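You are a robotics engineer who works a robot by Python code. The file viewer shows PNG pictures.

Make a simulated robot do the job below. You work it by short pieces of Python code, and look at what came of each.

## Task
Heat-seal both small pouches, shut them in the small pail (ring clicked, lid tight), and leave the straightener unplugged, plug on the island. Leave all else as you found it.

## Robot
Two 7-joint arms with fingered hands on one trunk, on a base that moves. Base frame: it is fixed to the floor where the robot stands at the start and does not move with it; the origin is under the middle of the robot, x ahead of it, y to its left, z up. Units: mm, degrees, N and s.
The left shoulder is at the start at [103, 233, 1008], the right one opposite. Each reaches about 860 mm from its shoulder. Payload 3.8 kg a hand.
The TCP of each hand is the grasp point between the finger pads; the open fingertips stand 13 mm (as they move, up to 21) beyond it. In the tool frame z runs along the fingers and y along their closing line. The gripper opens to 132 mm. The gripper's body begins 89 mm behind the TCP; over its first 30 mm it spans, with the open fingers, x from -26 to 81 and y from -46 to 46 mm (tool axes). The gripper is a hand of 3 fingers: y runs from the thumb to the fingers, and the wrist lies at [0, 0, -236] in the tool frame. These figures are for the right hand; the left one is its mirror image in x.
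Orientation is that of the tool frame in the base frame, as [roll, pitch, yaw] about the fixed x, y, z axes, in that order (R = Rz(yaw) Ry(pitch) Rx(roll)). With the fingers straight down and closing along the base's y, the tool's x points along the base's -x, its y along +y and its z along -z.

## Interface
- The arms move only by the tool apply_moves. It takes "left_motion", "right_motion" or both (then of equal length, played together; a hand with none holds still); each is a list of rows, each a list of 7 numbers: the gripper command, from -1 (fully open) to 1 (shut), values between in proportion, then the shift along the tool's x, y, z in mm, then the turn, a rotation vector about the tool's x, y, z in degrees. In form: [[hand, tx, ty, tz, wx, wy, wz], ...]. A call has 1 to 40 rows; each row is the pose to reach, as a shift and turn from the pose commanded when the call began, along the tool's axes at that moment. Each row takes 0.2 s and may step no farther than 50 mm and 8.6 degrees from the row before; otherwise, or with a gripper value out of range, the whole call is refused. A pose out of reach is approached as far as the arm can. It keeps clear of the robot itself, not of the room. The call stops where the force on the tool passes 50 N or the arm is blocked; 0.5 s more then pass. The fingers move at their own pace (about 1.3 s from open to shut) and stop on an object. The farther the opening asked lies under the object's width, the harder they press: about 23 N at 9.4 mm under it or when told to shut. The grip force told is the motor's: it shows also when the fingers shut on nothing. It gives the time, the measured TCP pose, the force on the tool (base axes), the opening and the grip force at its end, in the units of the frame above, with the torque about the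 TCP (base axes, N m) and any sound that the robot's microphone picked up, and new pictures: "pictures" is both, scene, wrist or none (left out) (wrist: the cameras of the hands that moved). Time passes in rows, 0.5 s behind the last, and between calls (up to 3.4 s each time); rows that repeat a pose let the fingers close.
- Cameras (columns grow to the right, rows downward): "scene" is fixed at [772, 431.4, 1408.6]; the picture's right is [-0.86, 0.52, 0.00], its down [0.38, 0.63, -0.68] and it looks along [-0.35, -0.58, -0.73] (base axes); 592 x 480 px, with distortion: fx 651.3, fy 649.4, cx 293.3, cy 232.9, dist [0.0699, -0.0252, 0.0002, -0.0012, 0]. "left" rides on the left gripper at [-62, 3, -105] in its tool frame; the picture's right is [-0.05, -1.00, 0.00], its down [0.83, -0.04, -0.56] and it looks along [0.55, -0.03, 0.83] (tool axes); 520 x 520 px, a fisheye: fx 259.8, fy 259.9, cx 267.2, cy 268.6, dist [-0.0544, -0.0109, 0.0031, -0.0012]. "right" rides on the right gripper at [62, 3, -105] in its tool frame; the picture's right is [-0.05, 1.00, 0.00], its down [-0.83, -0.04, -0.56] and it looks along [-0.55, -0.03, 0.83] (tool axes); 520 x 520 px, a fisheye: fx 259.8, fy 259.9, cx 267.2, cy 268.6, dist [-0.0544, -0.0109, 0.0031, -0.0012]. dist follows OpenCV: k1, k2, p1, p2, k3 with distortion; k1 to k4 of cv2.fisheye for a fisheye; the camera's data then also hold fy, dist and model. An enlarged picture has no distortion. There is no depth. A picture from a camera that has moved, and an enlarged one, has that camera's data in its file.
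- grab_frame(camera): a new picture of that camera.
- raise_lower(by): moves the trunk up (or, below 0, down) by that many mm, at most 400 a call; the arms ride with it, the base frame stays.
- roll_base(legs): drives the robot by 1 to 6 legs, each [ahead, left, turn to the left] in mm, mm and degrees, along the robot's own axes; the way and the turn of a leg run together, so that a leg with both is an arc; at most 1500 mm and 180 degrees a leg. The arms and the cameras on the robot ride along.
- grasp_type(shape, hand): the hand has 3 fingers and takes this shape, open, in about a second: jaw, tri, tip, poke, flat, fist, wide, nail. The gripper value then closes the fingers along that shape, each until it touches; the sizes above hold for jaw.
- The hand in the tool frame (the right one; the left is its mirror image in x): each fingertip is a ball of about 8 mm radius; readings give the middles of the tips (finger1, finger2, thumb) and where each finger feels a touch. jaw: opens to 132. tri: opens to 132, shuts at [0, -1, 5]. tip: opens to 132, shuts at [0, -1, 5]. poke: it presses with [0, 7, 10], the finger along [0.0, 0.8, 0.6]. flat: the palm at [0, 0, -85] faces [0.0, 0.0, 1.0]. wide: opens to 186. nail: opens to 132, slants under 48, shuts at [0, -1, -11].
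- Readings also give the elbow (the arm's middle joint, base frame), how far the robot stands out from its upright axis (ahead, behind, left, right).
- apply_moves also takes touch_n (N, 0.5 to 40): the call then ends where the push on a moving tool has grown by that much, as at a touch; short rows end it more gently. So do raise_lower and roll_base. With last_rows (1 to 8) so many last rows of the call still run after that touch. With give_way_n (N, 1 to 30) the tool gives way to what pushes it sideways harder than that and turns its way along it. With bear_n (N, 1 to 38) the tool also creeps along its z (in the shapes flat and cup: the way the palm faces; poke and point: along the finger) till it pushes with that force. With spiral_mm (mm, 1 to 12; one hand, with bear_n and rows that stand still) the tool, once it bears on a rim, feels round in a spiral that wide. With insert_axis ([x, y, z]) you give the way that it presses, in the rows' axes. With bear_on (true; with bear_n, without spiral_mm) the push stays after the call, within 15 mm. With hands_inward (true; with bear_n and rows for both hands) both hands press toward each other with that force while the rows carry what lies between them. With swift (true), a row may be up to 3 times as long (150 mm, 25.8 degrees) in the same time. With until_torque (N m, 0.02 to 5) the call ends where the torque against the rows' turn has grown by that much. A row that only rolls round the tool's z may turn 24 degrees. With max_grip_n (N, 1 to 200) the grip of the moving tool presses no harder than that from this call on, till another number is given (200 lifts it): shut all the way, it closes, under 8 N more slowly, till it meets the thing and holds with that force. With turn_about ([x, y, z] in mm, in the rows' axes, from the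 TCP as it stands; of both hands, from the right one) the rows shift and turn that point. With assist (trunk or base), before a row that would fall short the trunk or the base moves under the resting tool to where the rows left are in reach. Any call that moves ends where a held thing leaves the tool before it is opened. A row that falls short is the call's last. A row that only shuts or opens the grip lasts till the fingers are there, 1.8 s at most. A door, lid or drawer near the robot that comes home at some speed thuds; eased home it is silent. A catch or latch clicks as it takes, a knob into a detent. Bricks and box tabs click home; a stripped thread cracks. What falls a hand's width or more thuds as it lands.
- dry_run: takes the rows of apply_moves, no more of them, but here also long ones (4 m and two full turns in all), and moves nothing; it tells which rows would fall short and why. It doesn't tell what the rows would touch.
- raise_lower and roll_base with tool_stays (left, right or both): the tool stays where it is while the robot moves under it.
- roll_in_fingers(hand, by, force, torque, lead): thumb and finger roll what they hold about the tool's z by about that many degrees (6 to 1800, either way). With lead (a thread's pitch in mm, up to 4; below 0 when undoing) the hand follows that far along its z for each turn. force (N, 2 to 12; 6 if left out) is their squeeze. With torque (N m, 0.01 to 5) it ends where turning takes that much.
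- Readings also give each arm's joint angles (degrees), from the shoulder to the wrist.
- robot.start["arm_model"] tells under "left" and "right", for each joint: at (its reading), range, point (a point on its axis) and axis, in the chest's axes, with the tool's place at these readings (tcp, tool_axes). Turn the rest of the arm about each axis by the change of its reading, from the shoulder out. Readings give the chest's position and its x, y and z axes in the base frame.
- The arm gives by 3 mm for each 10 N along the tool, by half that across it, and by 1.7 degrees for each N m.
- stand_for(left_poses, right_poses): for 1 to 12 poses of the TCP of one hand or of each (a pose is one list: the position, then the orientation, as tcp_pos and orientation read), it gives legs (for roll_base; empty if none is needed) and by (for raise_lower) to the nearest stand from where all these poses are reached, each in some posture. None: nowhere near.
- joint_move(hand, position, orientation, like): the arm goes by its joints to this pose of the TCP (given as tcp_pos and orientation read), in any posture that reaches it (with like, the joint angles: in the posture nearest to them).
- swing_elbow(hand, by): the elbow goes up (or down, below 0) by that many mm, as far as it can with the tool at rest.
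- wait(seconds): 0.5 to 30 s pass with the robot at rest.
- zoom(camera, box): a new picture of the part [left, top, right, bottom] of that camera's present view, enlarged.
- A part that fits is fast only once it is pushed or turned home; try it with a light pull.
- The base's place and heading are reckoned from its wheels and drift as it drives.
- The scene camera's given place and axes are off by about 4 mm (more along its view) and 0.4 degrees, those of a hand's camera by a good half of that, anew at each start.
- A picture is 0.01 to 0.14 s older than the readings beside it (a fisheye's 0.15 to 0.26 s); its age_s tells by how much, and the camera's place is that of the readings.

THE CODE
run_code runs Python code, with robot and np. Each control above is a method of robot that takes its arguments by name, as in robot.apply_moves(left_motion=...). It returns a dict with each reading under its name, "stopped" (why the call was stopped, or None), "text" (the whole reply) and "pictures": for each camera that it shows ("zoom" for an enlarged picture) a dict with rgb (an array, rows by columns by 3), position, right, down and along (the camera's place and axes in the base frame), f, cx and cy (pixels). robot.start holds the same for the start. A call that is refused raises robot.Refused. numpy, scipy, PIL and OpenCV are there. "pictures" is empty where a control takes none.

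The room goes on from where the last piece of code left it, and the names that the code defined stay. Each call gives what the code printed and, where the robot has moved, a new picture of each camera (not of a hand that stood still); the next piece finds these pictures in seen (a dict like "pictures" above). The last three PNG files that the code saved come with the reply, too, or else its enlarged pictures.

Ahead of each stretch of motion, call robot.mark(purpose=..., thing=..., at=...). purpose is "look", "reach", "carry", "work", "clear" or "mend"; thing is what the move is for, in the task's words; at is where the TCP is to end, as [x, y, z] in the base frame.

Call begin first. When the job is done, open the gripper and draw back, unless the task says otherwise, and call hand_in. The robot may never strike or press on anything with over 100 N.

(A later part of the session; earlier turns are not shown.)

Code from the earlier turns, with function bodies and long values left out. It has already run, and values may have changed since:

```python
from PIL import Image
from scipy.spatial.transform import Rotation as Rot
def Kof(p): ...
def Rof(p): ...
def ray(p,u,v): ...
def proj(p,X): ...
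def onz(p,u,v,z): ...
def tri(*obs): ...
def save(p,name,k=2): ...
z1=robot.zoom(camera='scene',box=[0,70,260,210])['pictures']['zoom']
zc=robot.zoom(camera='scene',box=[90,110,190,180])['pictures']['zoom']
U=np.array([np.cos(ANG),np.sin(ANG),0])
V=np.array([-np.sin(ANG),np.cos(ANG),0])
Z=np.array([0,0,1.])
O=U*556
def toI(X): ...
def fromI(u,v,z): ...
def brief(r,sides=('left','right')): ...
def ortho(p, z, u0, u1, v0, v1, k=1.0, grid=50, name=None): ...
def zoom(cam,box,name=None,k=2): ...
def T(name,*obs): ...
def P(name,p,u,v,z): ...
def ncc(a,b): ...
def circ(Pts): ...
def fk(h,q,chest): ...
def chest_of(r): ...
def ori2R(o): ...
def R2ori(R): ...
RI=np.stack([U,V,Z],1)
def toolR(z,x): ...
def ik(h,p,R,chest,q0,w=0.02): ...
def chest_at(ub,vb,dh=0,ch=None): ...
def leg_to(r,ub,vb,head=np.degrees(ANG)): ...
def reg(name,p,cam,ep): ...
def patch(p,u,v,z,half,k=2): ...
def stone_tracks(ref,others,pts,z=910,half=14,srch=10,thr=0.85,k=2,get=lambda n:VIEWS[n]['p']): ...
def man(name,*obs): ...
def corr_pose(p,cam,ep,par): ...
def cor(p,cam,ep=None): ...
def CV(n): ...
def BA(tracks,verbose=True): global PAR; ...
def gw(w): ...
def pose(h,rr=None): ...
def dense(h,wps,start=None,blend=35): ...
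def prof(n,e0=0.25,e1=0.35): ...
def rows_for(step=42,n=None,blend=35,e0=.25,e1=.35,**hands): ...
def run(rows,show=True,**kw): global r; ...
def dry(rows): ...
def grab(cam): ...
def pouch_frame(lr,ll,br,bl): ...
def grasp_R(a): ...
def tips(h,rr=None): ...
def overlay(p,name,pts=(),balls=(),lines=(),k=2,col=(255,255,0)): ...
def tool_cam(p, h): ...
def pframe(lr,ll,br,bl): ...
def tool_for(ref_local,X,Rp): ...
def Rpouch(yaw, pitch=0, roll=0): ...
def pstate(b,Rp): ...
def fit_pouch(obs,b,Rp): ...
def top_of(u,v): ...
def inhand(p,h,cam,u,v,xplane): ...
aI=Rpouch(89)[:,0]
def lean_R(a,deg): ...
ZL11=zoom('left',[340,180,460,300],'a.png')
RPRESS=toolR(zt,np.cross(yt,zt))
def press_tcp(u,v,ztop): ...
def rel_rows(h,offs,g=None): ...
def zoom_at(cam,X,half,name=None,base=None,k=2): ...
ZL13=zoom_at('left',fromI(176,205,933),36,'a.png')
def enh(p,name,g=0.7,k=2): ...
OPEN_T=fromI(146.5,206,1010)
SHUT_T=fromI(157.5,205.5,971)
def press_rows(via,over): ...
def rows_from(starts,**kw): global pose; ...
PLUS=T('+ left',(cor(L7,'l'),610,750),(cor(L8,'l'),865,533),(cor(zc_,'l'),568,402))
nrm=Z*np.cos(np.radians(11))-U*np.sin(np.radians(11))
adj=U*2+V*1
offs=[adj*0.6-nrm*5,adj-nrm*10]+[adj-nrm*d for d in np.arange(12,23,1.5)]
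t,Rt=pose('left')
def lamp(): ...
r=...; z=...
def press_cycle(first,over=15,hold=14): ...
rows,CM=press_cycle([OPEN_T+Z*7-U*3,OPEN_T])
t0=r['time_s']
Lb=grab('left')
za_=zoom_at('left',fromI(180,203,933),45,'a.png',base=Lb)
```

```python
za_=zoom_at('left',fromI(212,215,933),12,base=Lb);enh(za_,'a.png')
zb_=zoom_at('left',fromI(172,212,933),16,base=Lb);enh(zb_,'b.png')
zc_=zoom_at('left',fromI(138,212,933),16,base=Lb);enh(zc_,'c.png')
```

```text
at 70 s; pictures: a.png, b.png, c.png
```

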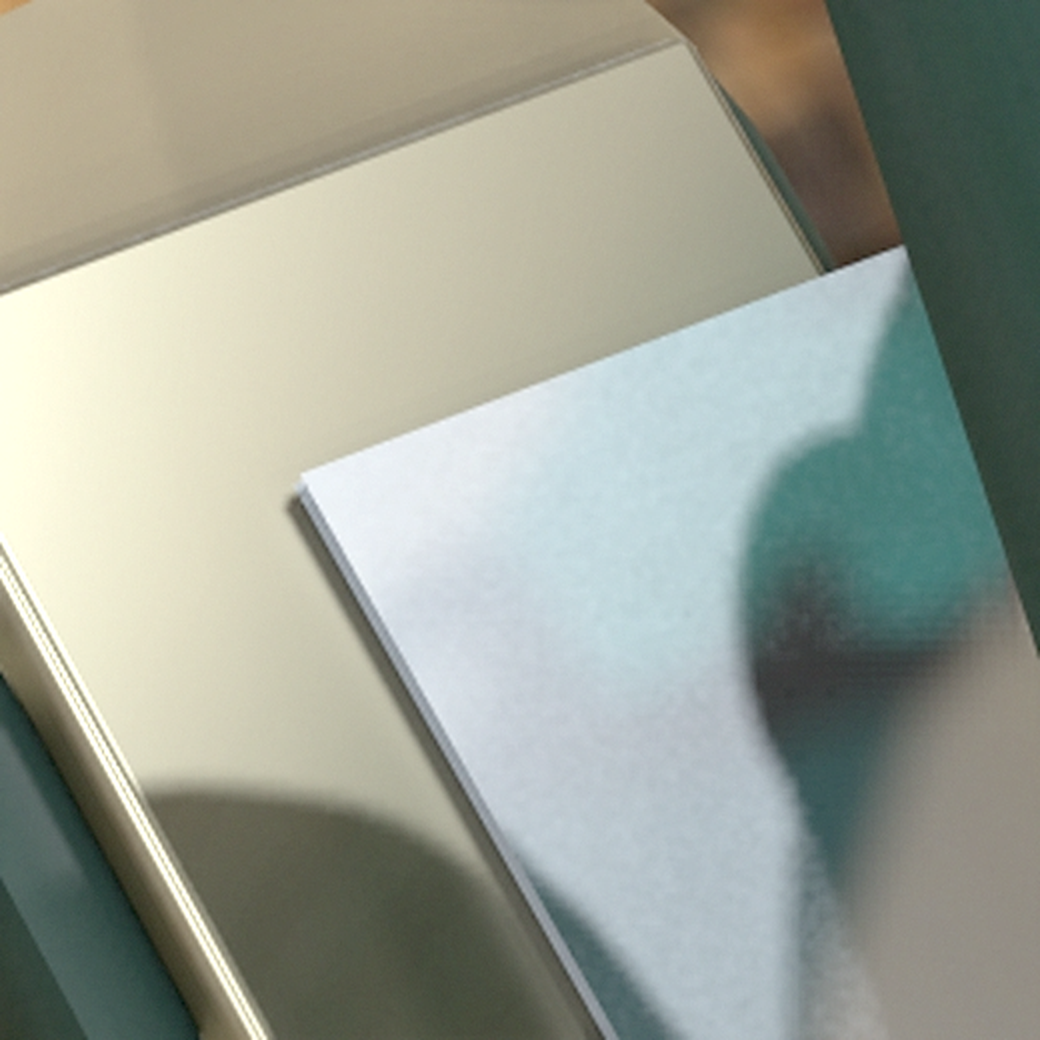

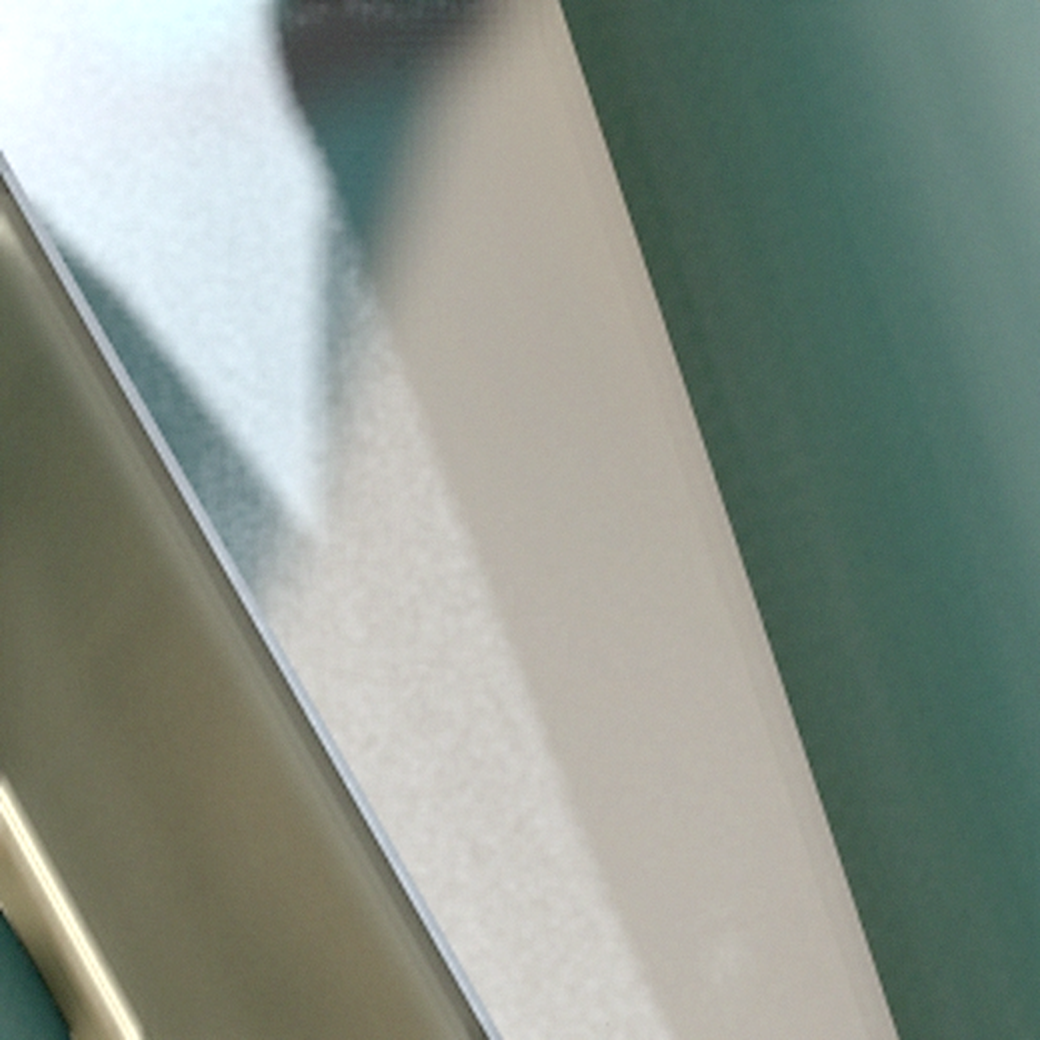

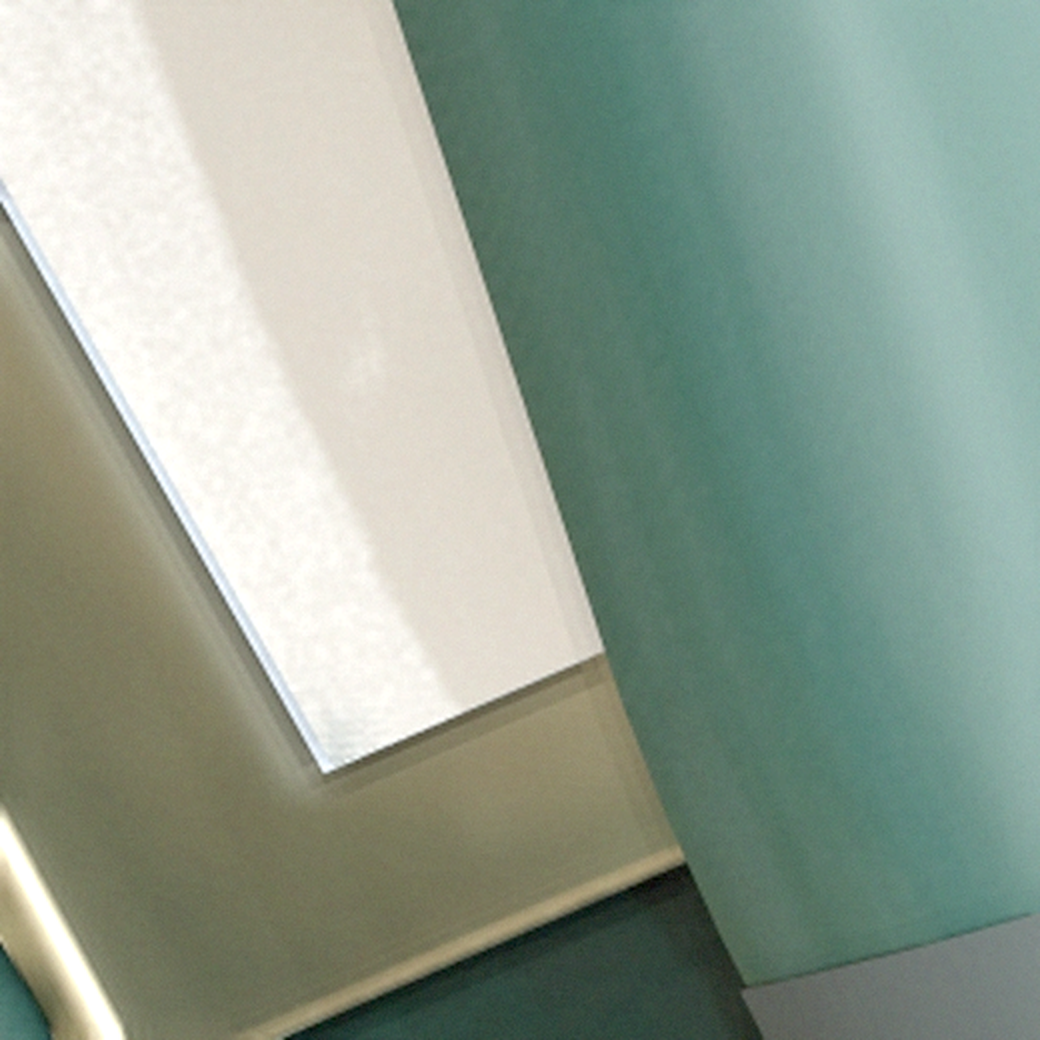

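```python
cz=cor(za_,'l');P('lip corner',cz,302,473,933);P('lip at plate edge',cz,828,273,933);P('plate far r',cz,685,42,931.5)
robot.mark(purpose='work',thing='straightener',at=[float(x) for x in SHUT_T])
run(press_rows([],21));T_PRESS=r['time_s']-1.1;CM=SHUT_T+(-Z+U*0.2)*21;print('F(I)',RI.T@r['left_contact_force'],toI(tips('left')))
ZSp=zoom('scene',[90,120,230,190]);save(ZSp,'c.png')
for i in range(2):
    r=robot.wait(seconds=3.3);print(r['time_s']-T_PRESS,RI.T@r['left_contact_force'],[l for l in r['text'].splitlines() if 'heard' in l or 'left_mean' in l])
robot.mark(purpose='clear',thing='straightener',at=[float(x) for x in fromI(135,385,985)])
run(rows_from({'left':(CM,RPRESS)},step=36,blend=15,e0=0.2,left=[(OPEN_T+Z*14,RPRESS),(fromI(140,270,1020),RPRESS),(fromI(135,385,985),RPRESS)]))
Lb=grab('left');za_=zoom_at('left',fromI(180,203,933),45,'a.png',base=Lb);enh(za_,'b.png')
```

```text
lip corner [220.5 221.7 933. ]
lip at plate edge [219.8 190.7 933. ]
plate far r [235.5 189.  931.5]
t 74.1 stopped None
left I [160.9 205.9 965.5] pos [719.5, -196.5, 965.5] ori [-179.1, 42.6, 122.8] F [3.1, 7.2, 33.0] T [0.16, 0.35, -0.06] w 0.2 gf 23.5 
   q [92.1, 25.3, -79.5, 104.6, -137.1, 72.5, -9.1] elbow [  33.4  575.6 1175.5]
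base [374.5, 155.0, -31.7] chest [361.3, 167.1, 1181.7] trunk [-478.0, 3.0]
  > left_touch: [-, [13.6, -7.1, 4.4], -]
  > heard: click
F(I) [-1.1  7.8 33. ] [[171.4 203.  970.3]
 [149.3 205.5 958.8]
 [162.  205.4 965.4]]
4.400000000000006 [-1.9  7.3 29.3] ['left_mean force: [2.25, 7.03, 29.82]']
7.700000000000003 [-1.3  6.4 29.6] ['left_mean force: [1.97, 6.83, 28.46]']
t 83.0 stopped None
left I [136.1 386.  984.2] pos [791.9, -29.7, 984.2] ori [-179.6, 42.0, 122.4] F [-0.6, 0.9, 0.0] T [0.05, 0.02, 0.0] w 0.2 gf 22.9 
   q [84.6, 58.7, -76.1, 132.6, -134.9, 68.6, -14.0] elbow [ -23.8  754.1 1196.8]
base [374.5, 155.0, -31.7] chest [362.2, 164.7, 1181.5] trunk [-478.0, 3.0]
at 83 s; pictures: scene, c.png, a.png, b.png
```

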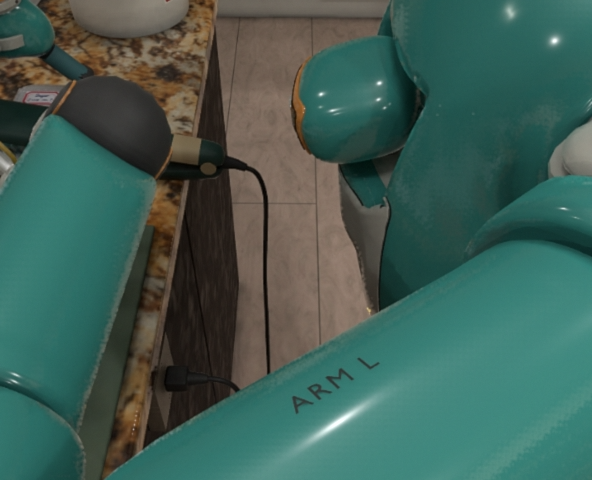

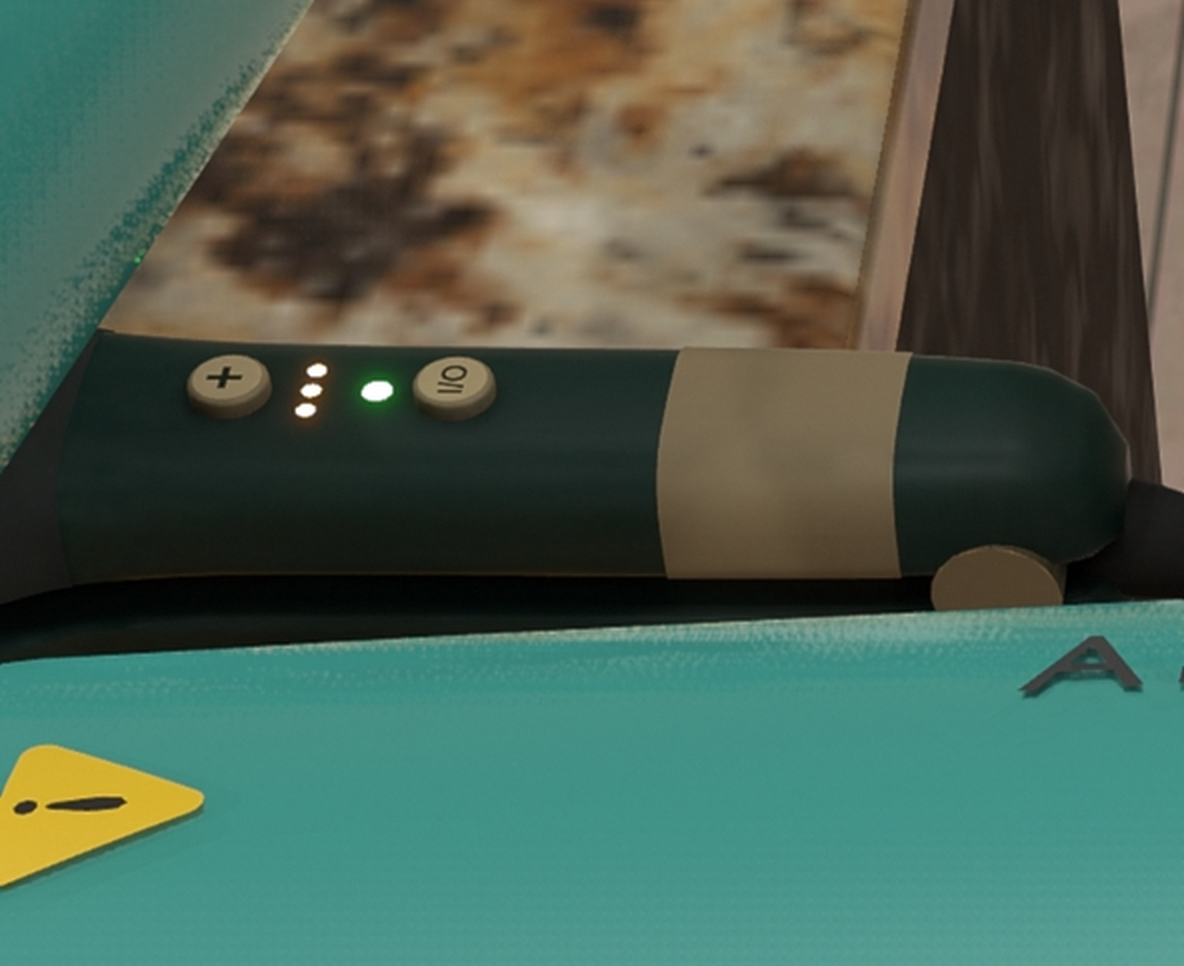

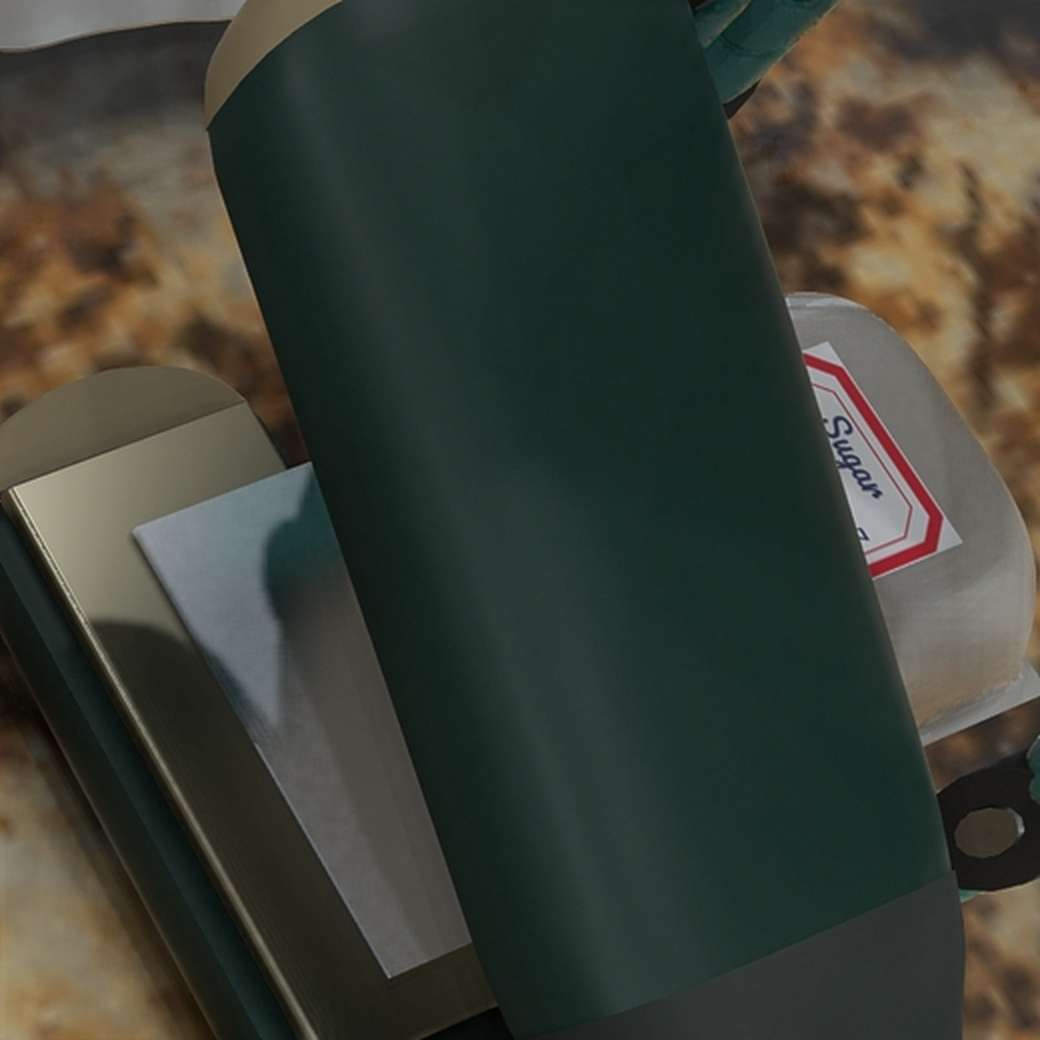

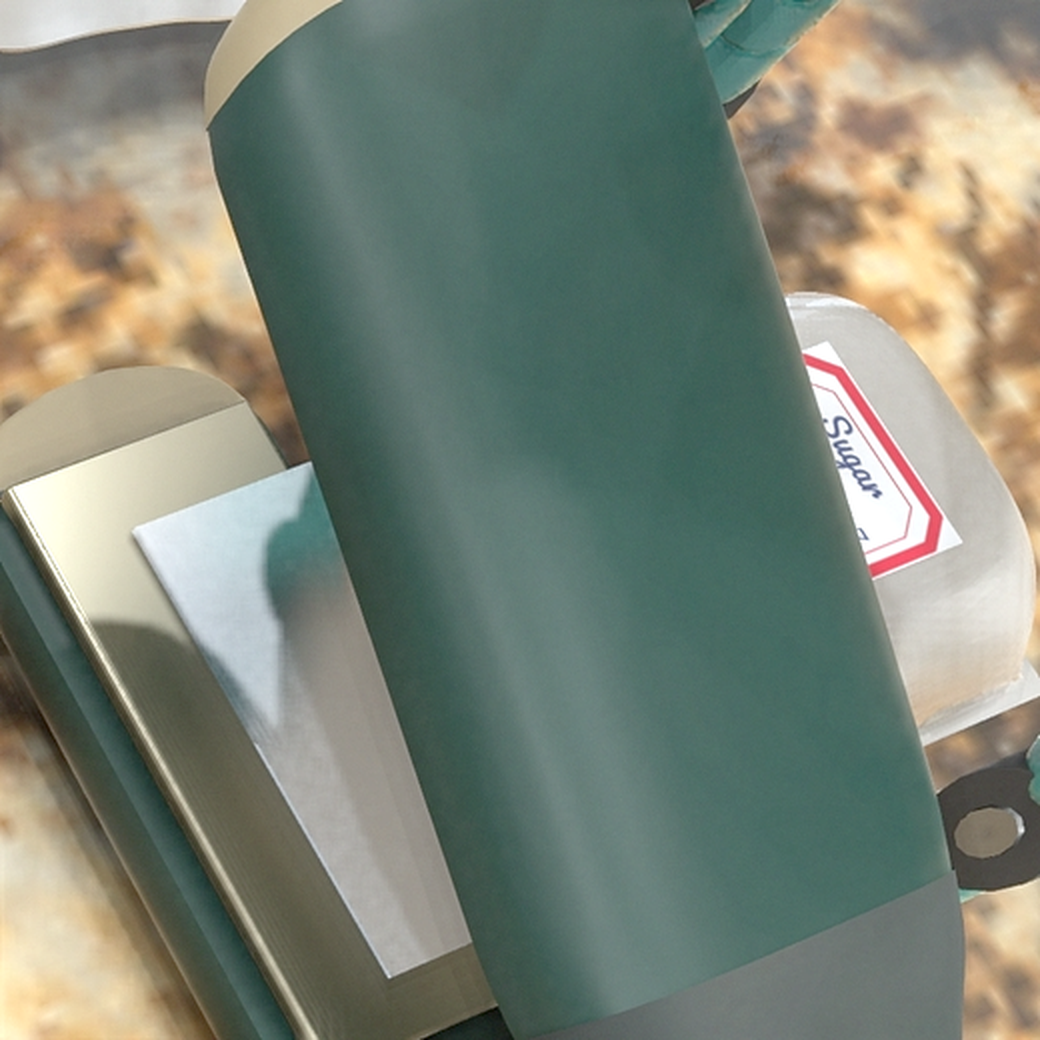

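```python
def onv(p,u,v,vv):
    o,d=ray(p,u/2,v/2);return toI(o+d*(vv-(o-O)@V)/(d@V))
cs=cor(ZSp,'s');co=cor(zc,'s');c1=cor(z1,'s')
print('open  +',onv(co,348,304,210),'O/I',onv(co,676,356,210.5))
print('shut  +',onv(cs,224,377,210),'O/I',onv(cs,452,378,210.5))
print('hinge open',onv(c1,946,618,228),'shut',onv(cs,996,592,228))
print('gold band top open',onv(c1,782,460,205),onv(c1,912,476,205),'shut',onv(cs,683,348,205),onv(cs,911,352,205))
print('edge shut',onv(cs,668,577,227),onv(cs,900,577,227),onv(cs,300,572,226))
# mean brightness profile across the lip, before any press (ZL11) and now
def lipmap(p,name):
    return ortho(p,933,120,232,180,236,8,0)
ims=[lipmap(cor(p,'l'),'') for p in (ZL11,ZL13,za_)]
im=Image.new('RGB',(sum(i.width for i in ims)+20,ims[0].height));x=0
for i in ims: im.paste(i,(x,0));x+=i.width+10
im=Image.fromarray(np.clip((np.asarray(im)/255.)**0.7*330,0,255).astype(np.uint8));im.save('a.png')
```

```text
open  + [ 64.3 210.  973. ] O/I [ 35.7 210.5 967.3]
shut  + [ 70.6 210.  955.9] O/I [ 41.3 210.5 955.9]
hinge open [-28.2 228.  931.7] shut [-27.8 228.  934.2]
gold band top open [  9.7 205.  961.7] [-20.7 205.  956.6] shut [ 12.3 205.  956.2] [-17.  205.  955.2]
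edge shut [ 14.4 227.  936.3] [-15.5 227.  936. ] [ 61.8 226.  936.7]
at 83 s; pictures: a.png
```

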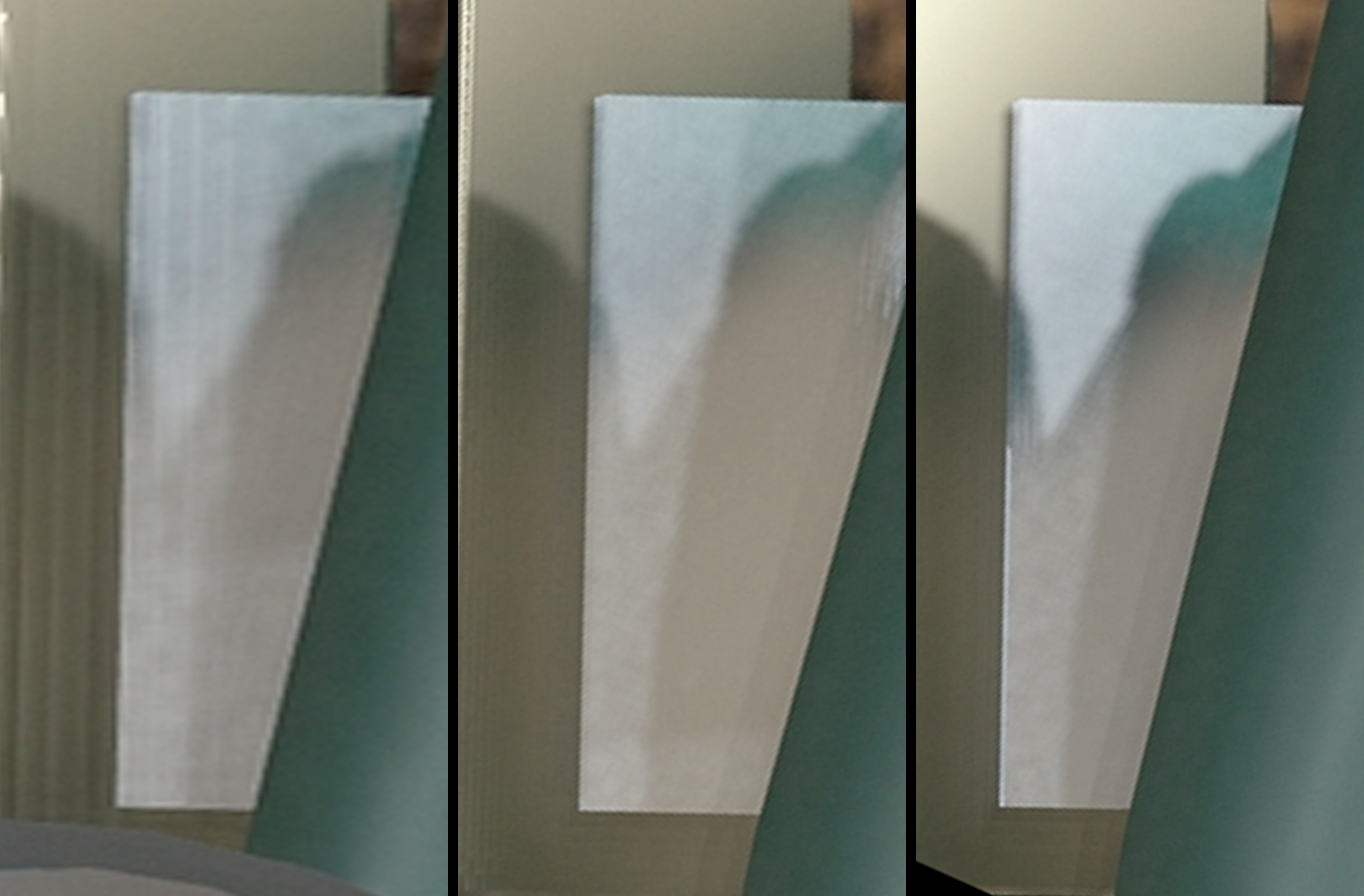

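```python
cR=cor(grab('right'),'r');b1=P('bot near',cR,414,622,933);b2=P('bot far',cR,691,607,933)
gI=(b1+b2)/2+aI*57;gI[2]=931.5;RG=lean_R(aI,14);print(toI(gI))
robot.mark(purpose='reach',thing='small pouch no. 7',at=[float(x) for x in gI])
rows=rows_for(n=3,right=[(gI,RG,gw(98))]);rows['right_motion']+=[[1.]+rows['right_motion'][-1][1:]]
run(rows,max_grip_n=12);print(r['right_fingertips'])
Rb=grab('right');save(Rb,'a.png');za_=zoom_at('left',fromI(180,170,945),60,'b.png',base=Lb)
```

```text
bot near [133.3  76.2 933. ]
bot far [224.6  74.7 933. ]
[179.9 132.5 931.5]
t 85.0 stopped None
right I [180.  130.7 932.9] pos [696.8, -270.7, 932.9] ori [-179.9, 13.9, 57.6] F [0.0, -0.2, -0.1] T [-0.01, -0.02, 0.02] w 86.4 gf 8.5 
   q [94.9, 49.8, -87.2, 89.5, 89.7, -88.9, 60.0] elbow [   3.6  -40.9 1225.8]
base [374.5, 155.0, -31.7] chest [362.1, 164.5, 1181.5] trunk [-478.0, 3.0]
  > right_touch: [-, [-12.9, 42.4, 4.8], -]
[[11.7, 49.0, 5.3], [-12.5, 48.9, 4.9], [-0.6, -56.7, 3.6]]
at 85 s; pictures: scene, right, a.png, b.png
```

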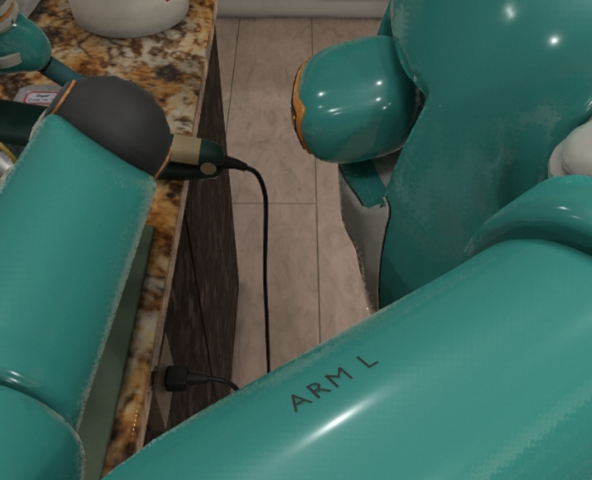

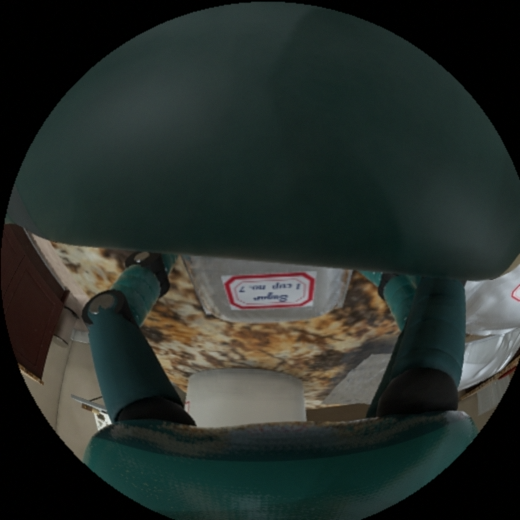

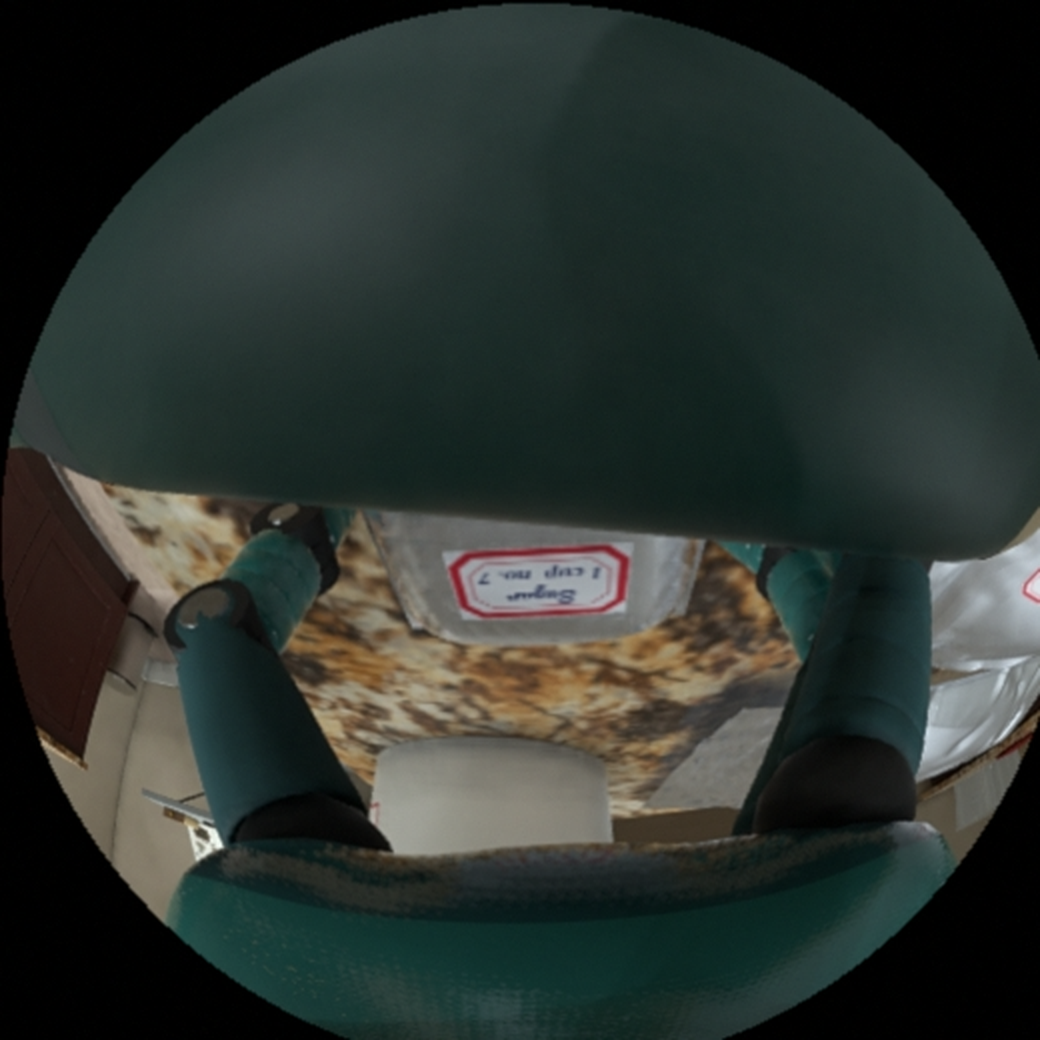

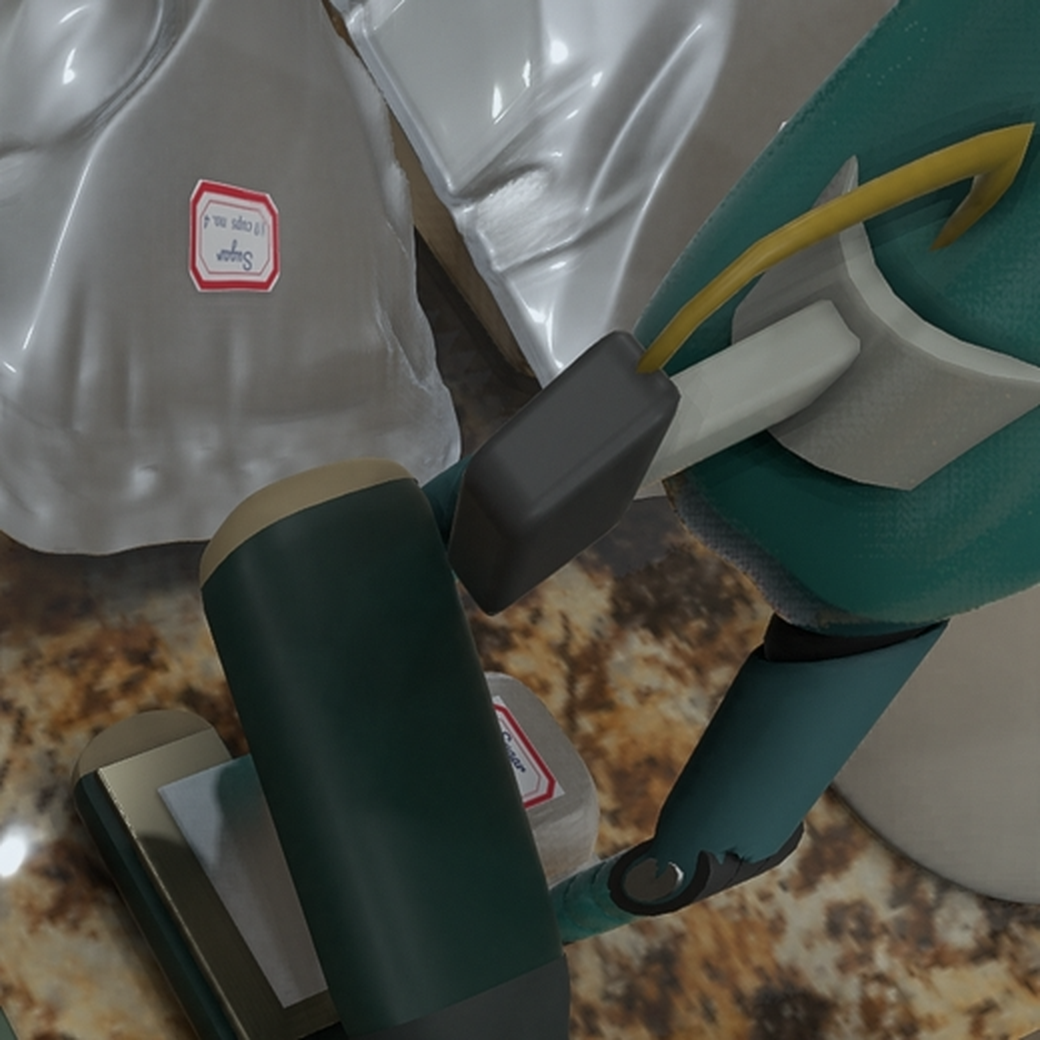

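```python
run({'right_motion':[[1.,0,0,0,0,0,0]]*3},max_grip_n=12);print(r['right_fingertips'])
```

```text
t 86.1 stopped None
right I [180.7 130.7 931.9] pos [697.4, -271.1, 931.9] ori [-179.8, 13.9, 57.7] F [-0.4, 0.1, -0.3] T [0.01, 0.01, 0.03] w 66.2 gf 11.8 
   q [94.8, 49.8, -87.2, 89.6, 89.6, -88.9, 60.0] elbow [   1.6  -45.3 1224.4]
base [374.5, 155.0, -31.7] chest [362.2, 164.4, 1181.5] trunk [-478.0, 3.0]
  > left_mean force: [0.16, -0.11, -0.05]
  > right_mean force: [-0.3, -0.17, 0.26]
  > right_touch: [[11.1, 43.7, -18.1], [-12.6, 35.7, 2.2], [0.1, -38.3, 3.2]]
[[11.8, 35.7, 5.1], [-11.7, 40.3, 4.9], [-0.2, -44.0, 3.6]]
at 86 s; pictures: scene, right
```

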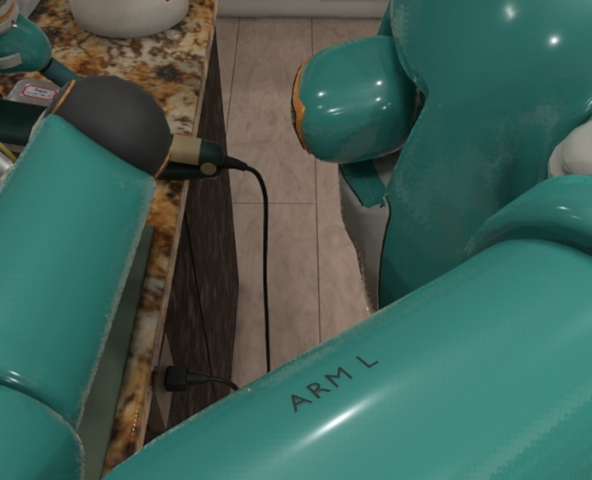

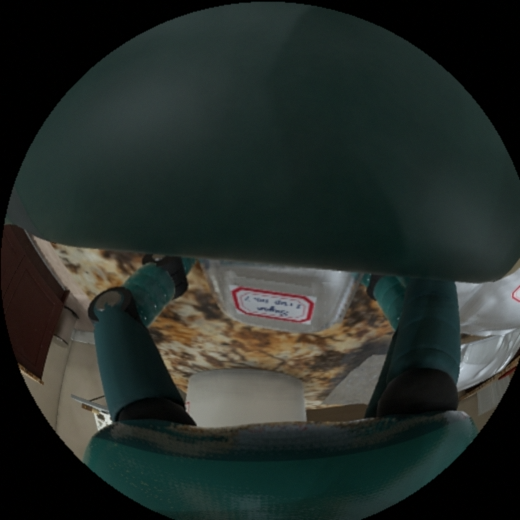

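```python
t,Rt=pose('right')
robot.mark(purpose='carry',thing='small pouch no. 7',at=[float(x) for x in fromI(119,-165,950)])
run(rows_for(step=20,blend=8,right=[(t+Z*7-V*6,Rt),(t+Z*10-V*55,Rt),(t+Z*30-V*85-U*8,Rt)]));print(r['right_fingertips'])
Rb=grab('right');save(Rb,'a.png');zr_=zoom('right',[150,55,440,215],'b.png')
```

```text
t 87.8 stopped None
right I [170.6  45.7 961.7] pos [644.6, -338.4, 961.7] ori [-179.8, 13.8, 57.7] F [0.8, 0.6, -1.8] T [0.0, -0.03, 0.01] w 57.3 gf 12.1 
   q [94.9, 63.0, -86.9, 95.0, 90.6, -89.2, 52.2] elbow [ -36.6  -99.3 1247.2]
base [374.5, 155.0, -31.7] chest [361.9, 164.5, 1181.8] trunk [-478.0, 3.0]
  > right_touch: [[10.6, 27.4, 2.0], [-12.0, 33.3, 3.1], [0.3, -33.3, 4.3]]
[[12.5, 32.2, 4.9], [-12.1, 37.8, 5.1], [-0.1, -38.3, 4.0]]
at 88 s; pictures: scene, right, a.png, b.png
```

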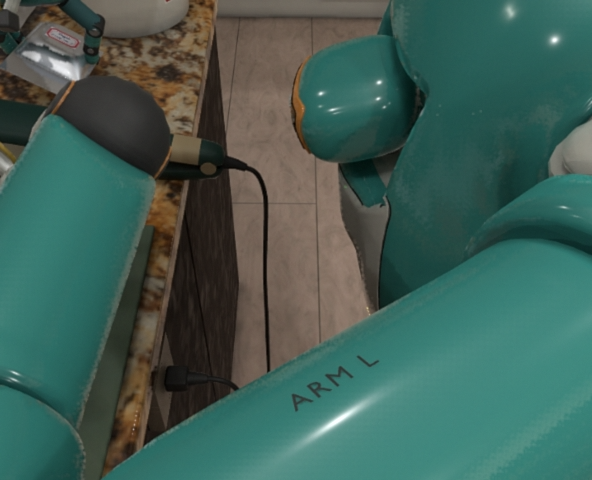

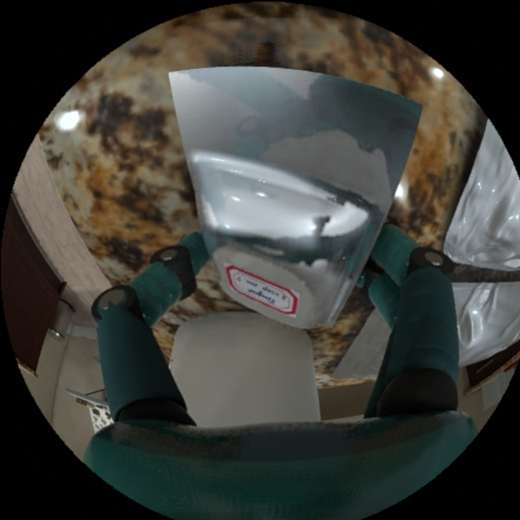

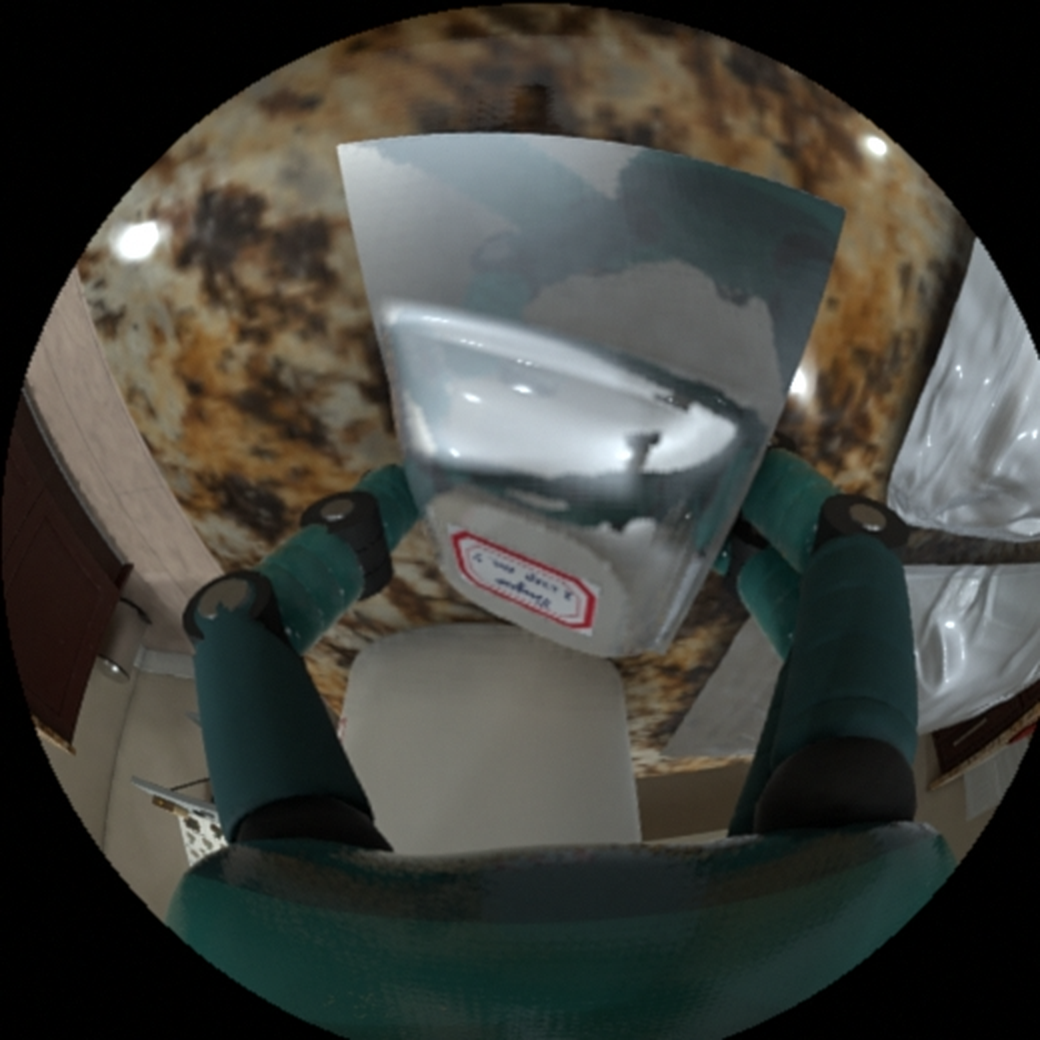

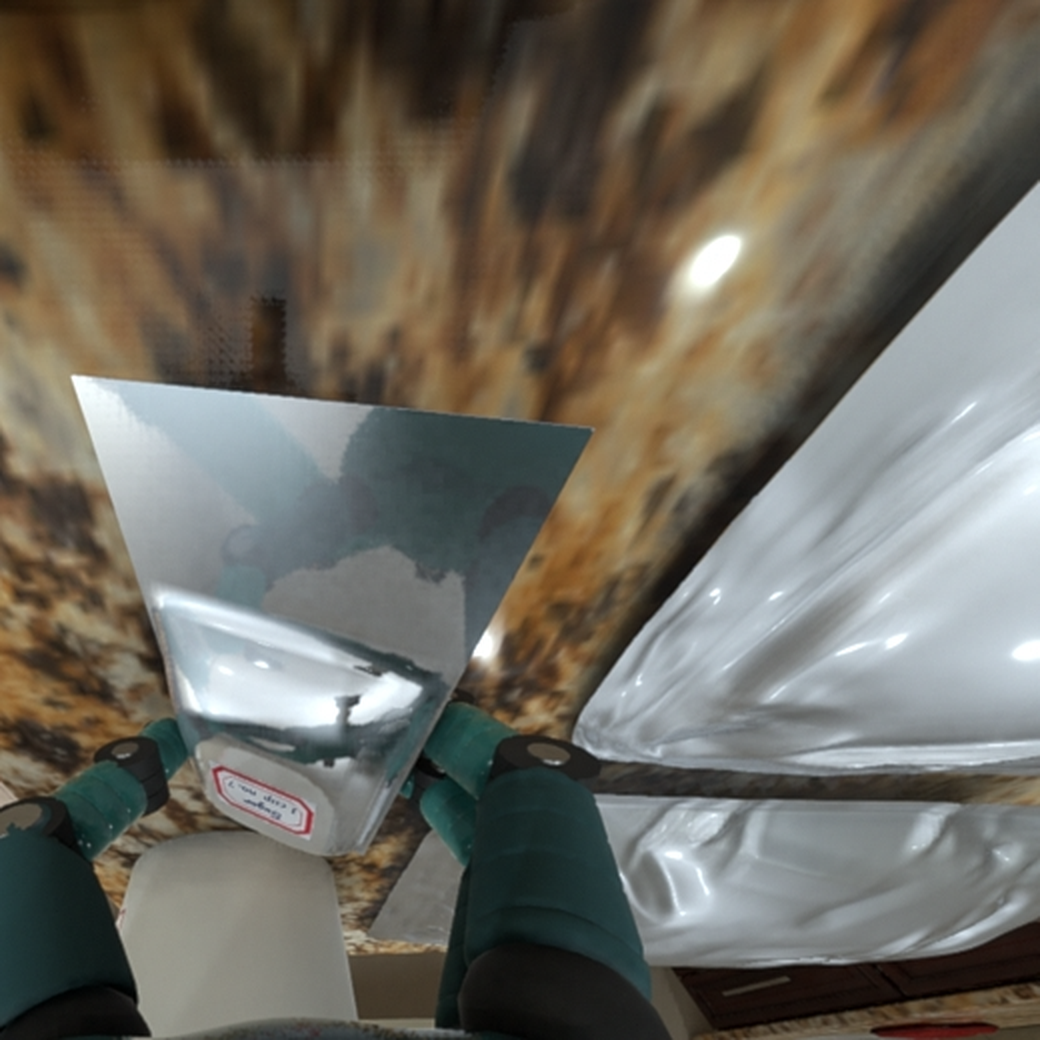

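```python
zr1=zoom('right',[170,60,300,170]);enh(zr1,'a.png',1.0)
zs1=zoom('scene',[0,15,110,105],'b.png')
zl1=zoom_at('left',fromI(170,80,965),30,'c.png',base=grab('left'))
```

```text
at 88 s; pictures: a.png, b.png, c.png
```

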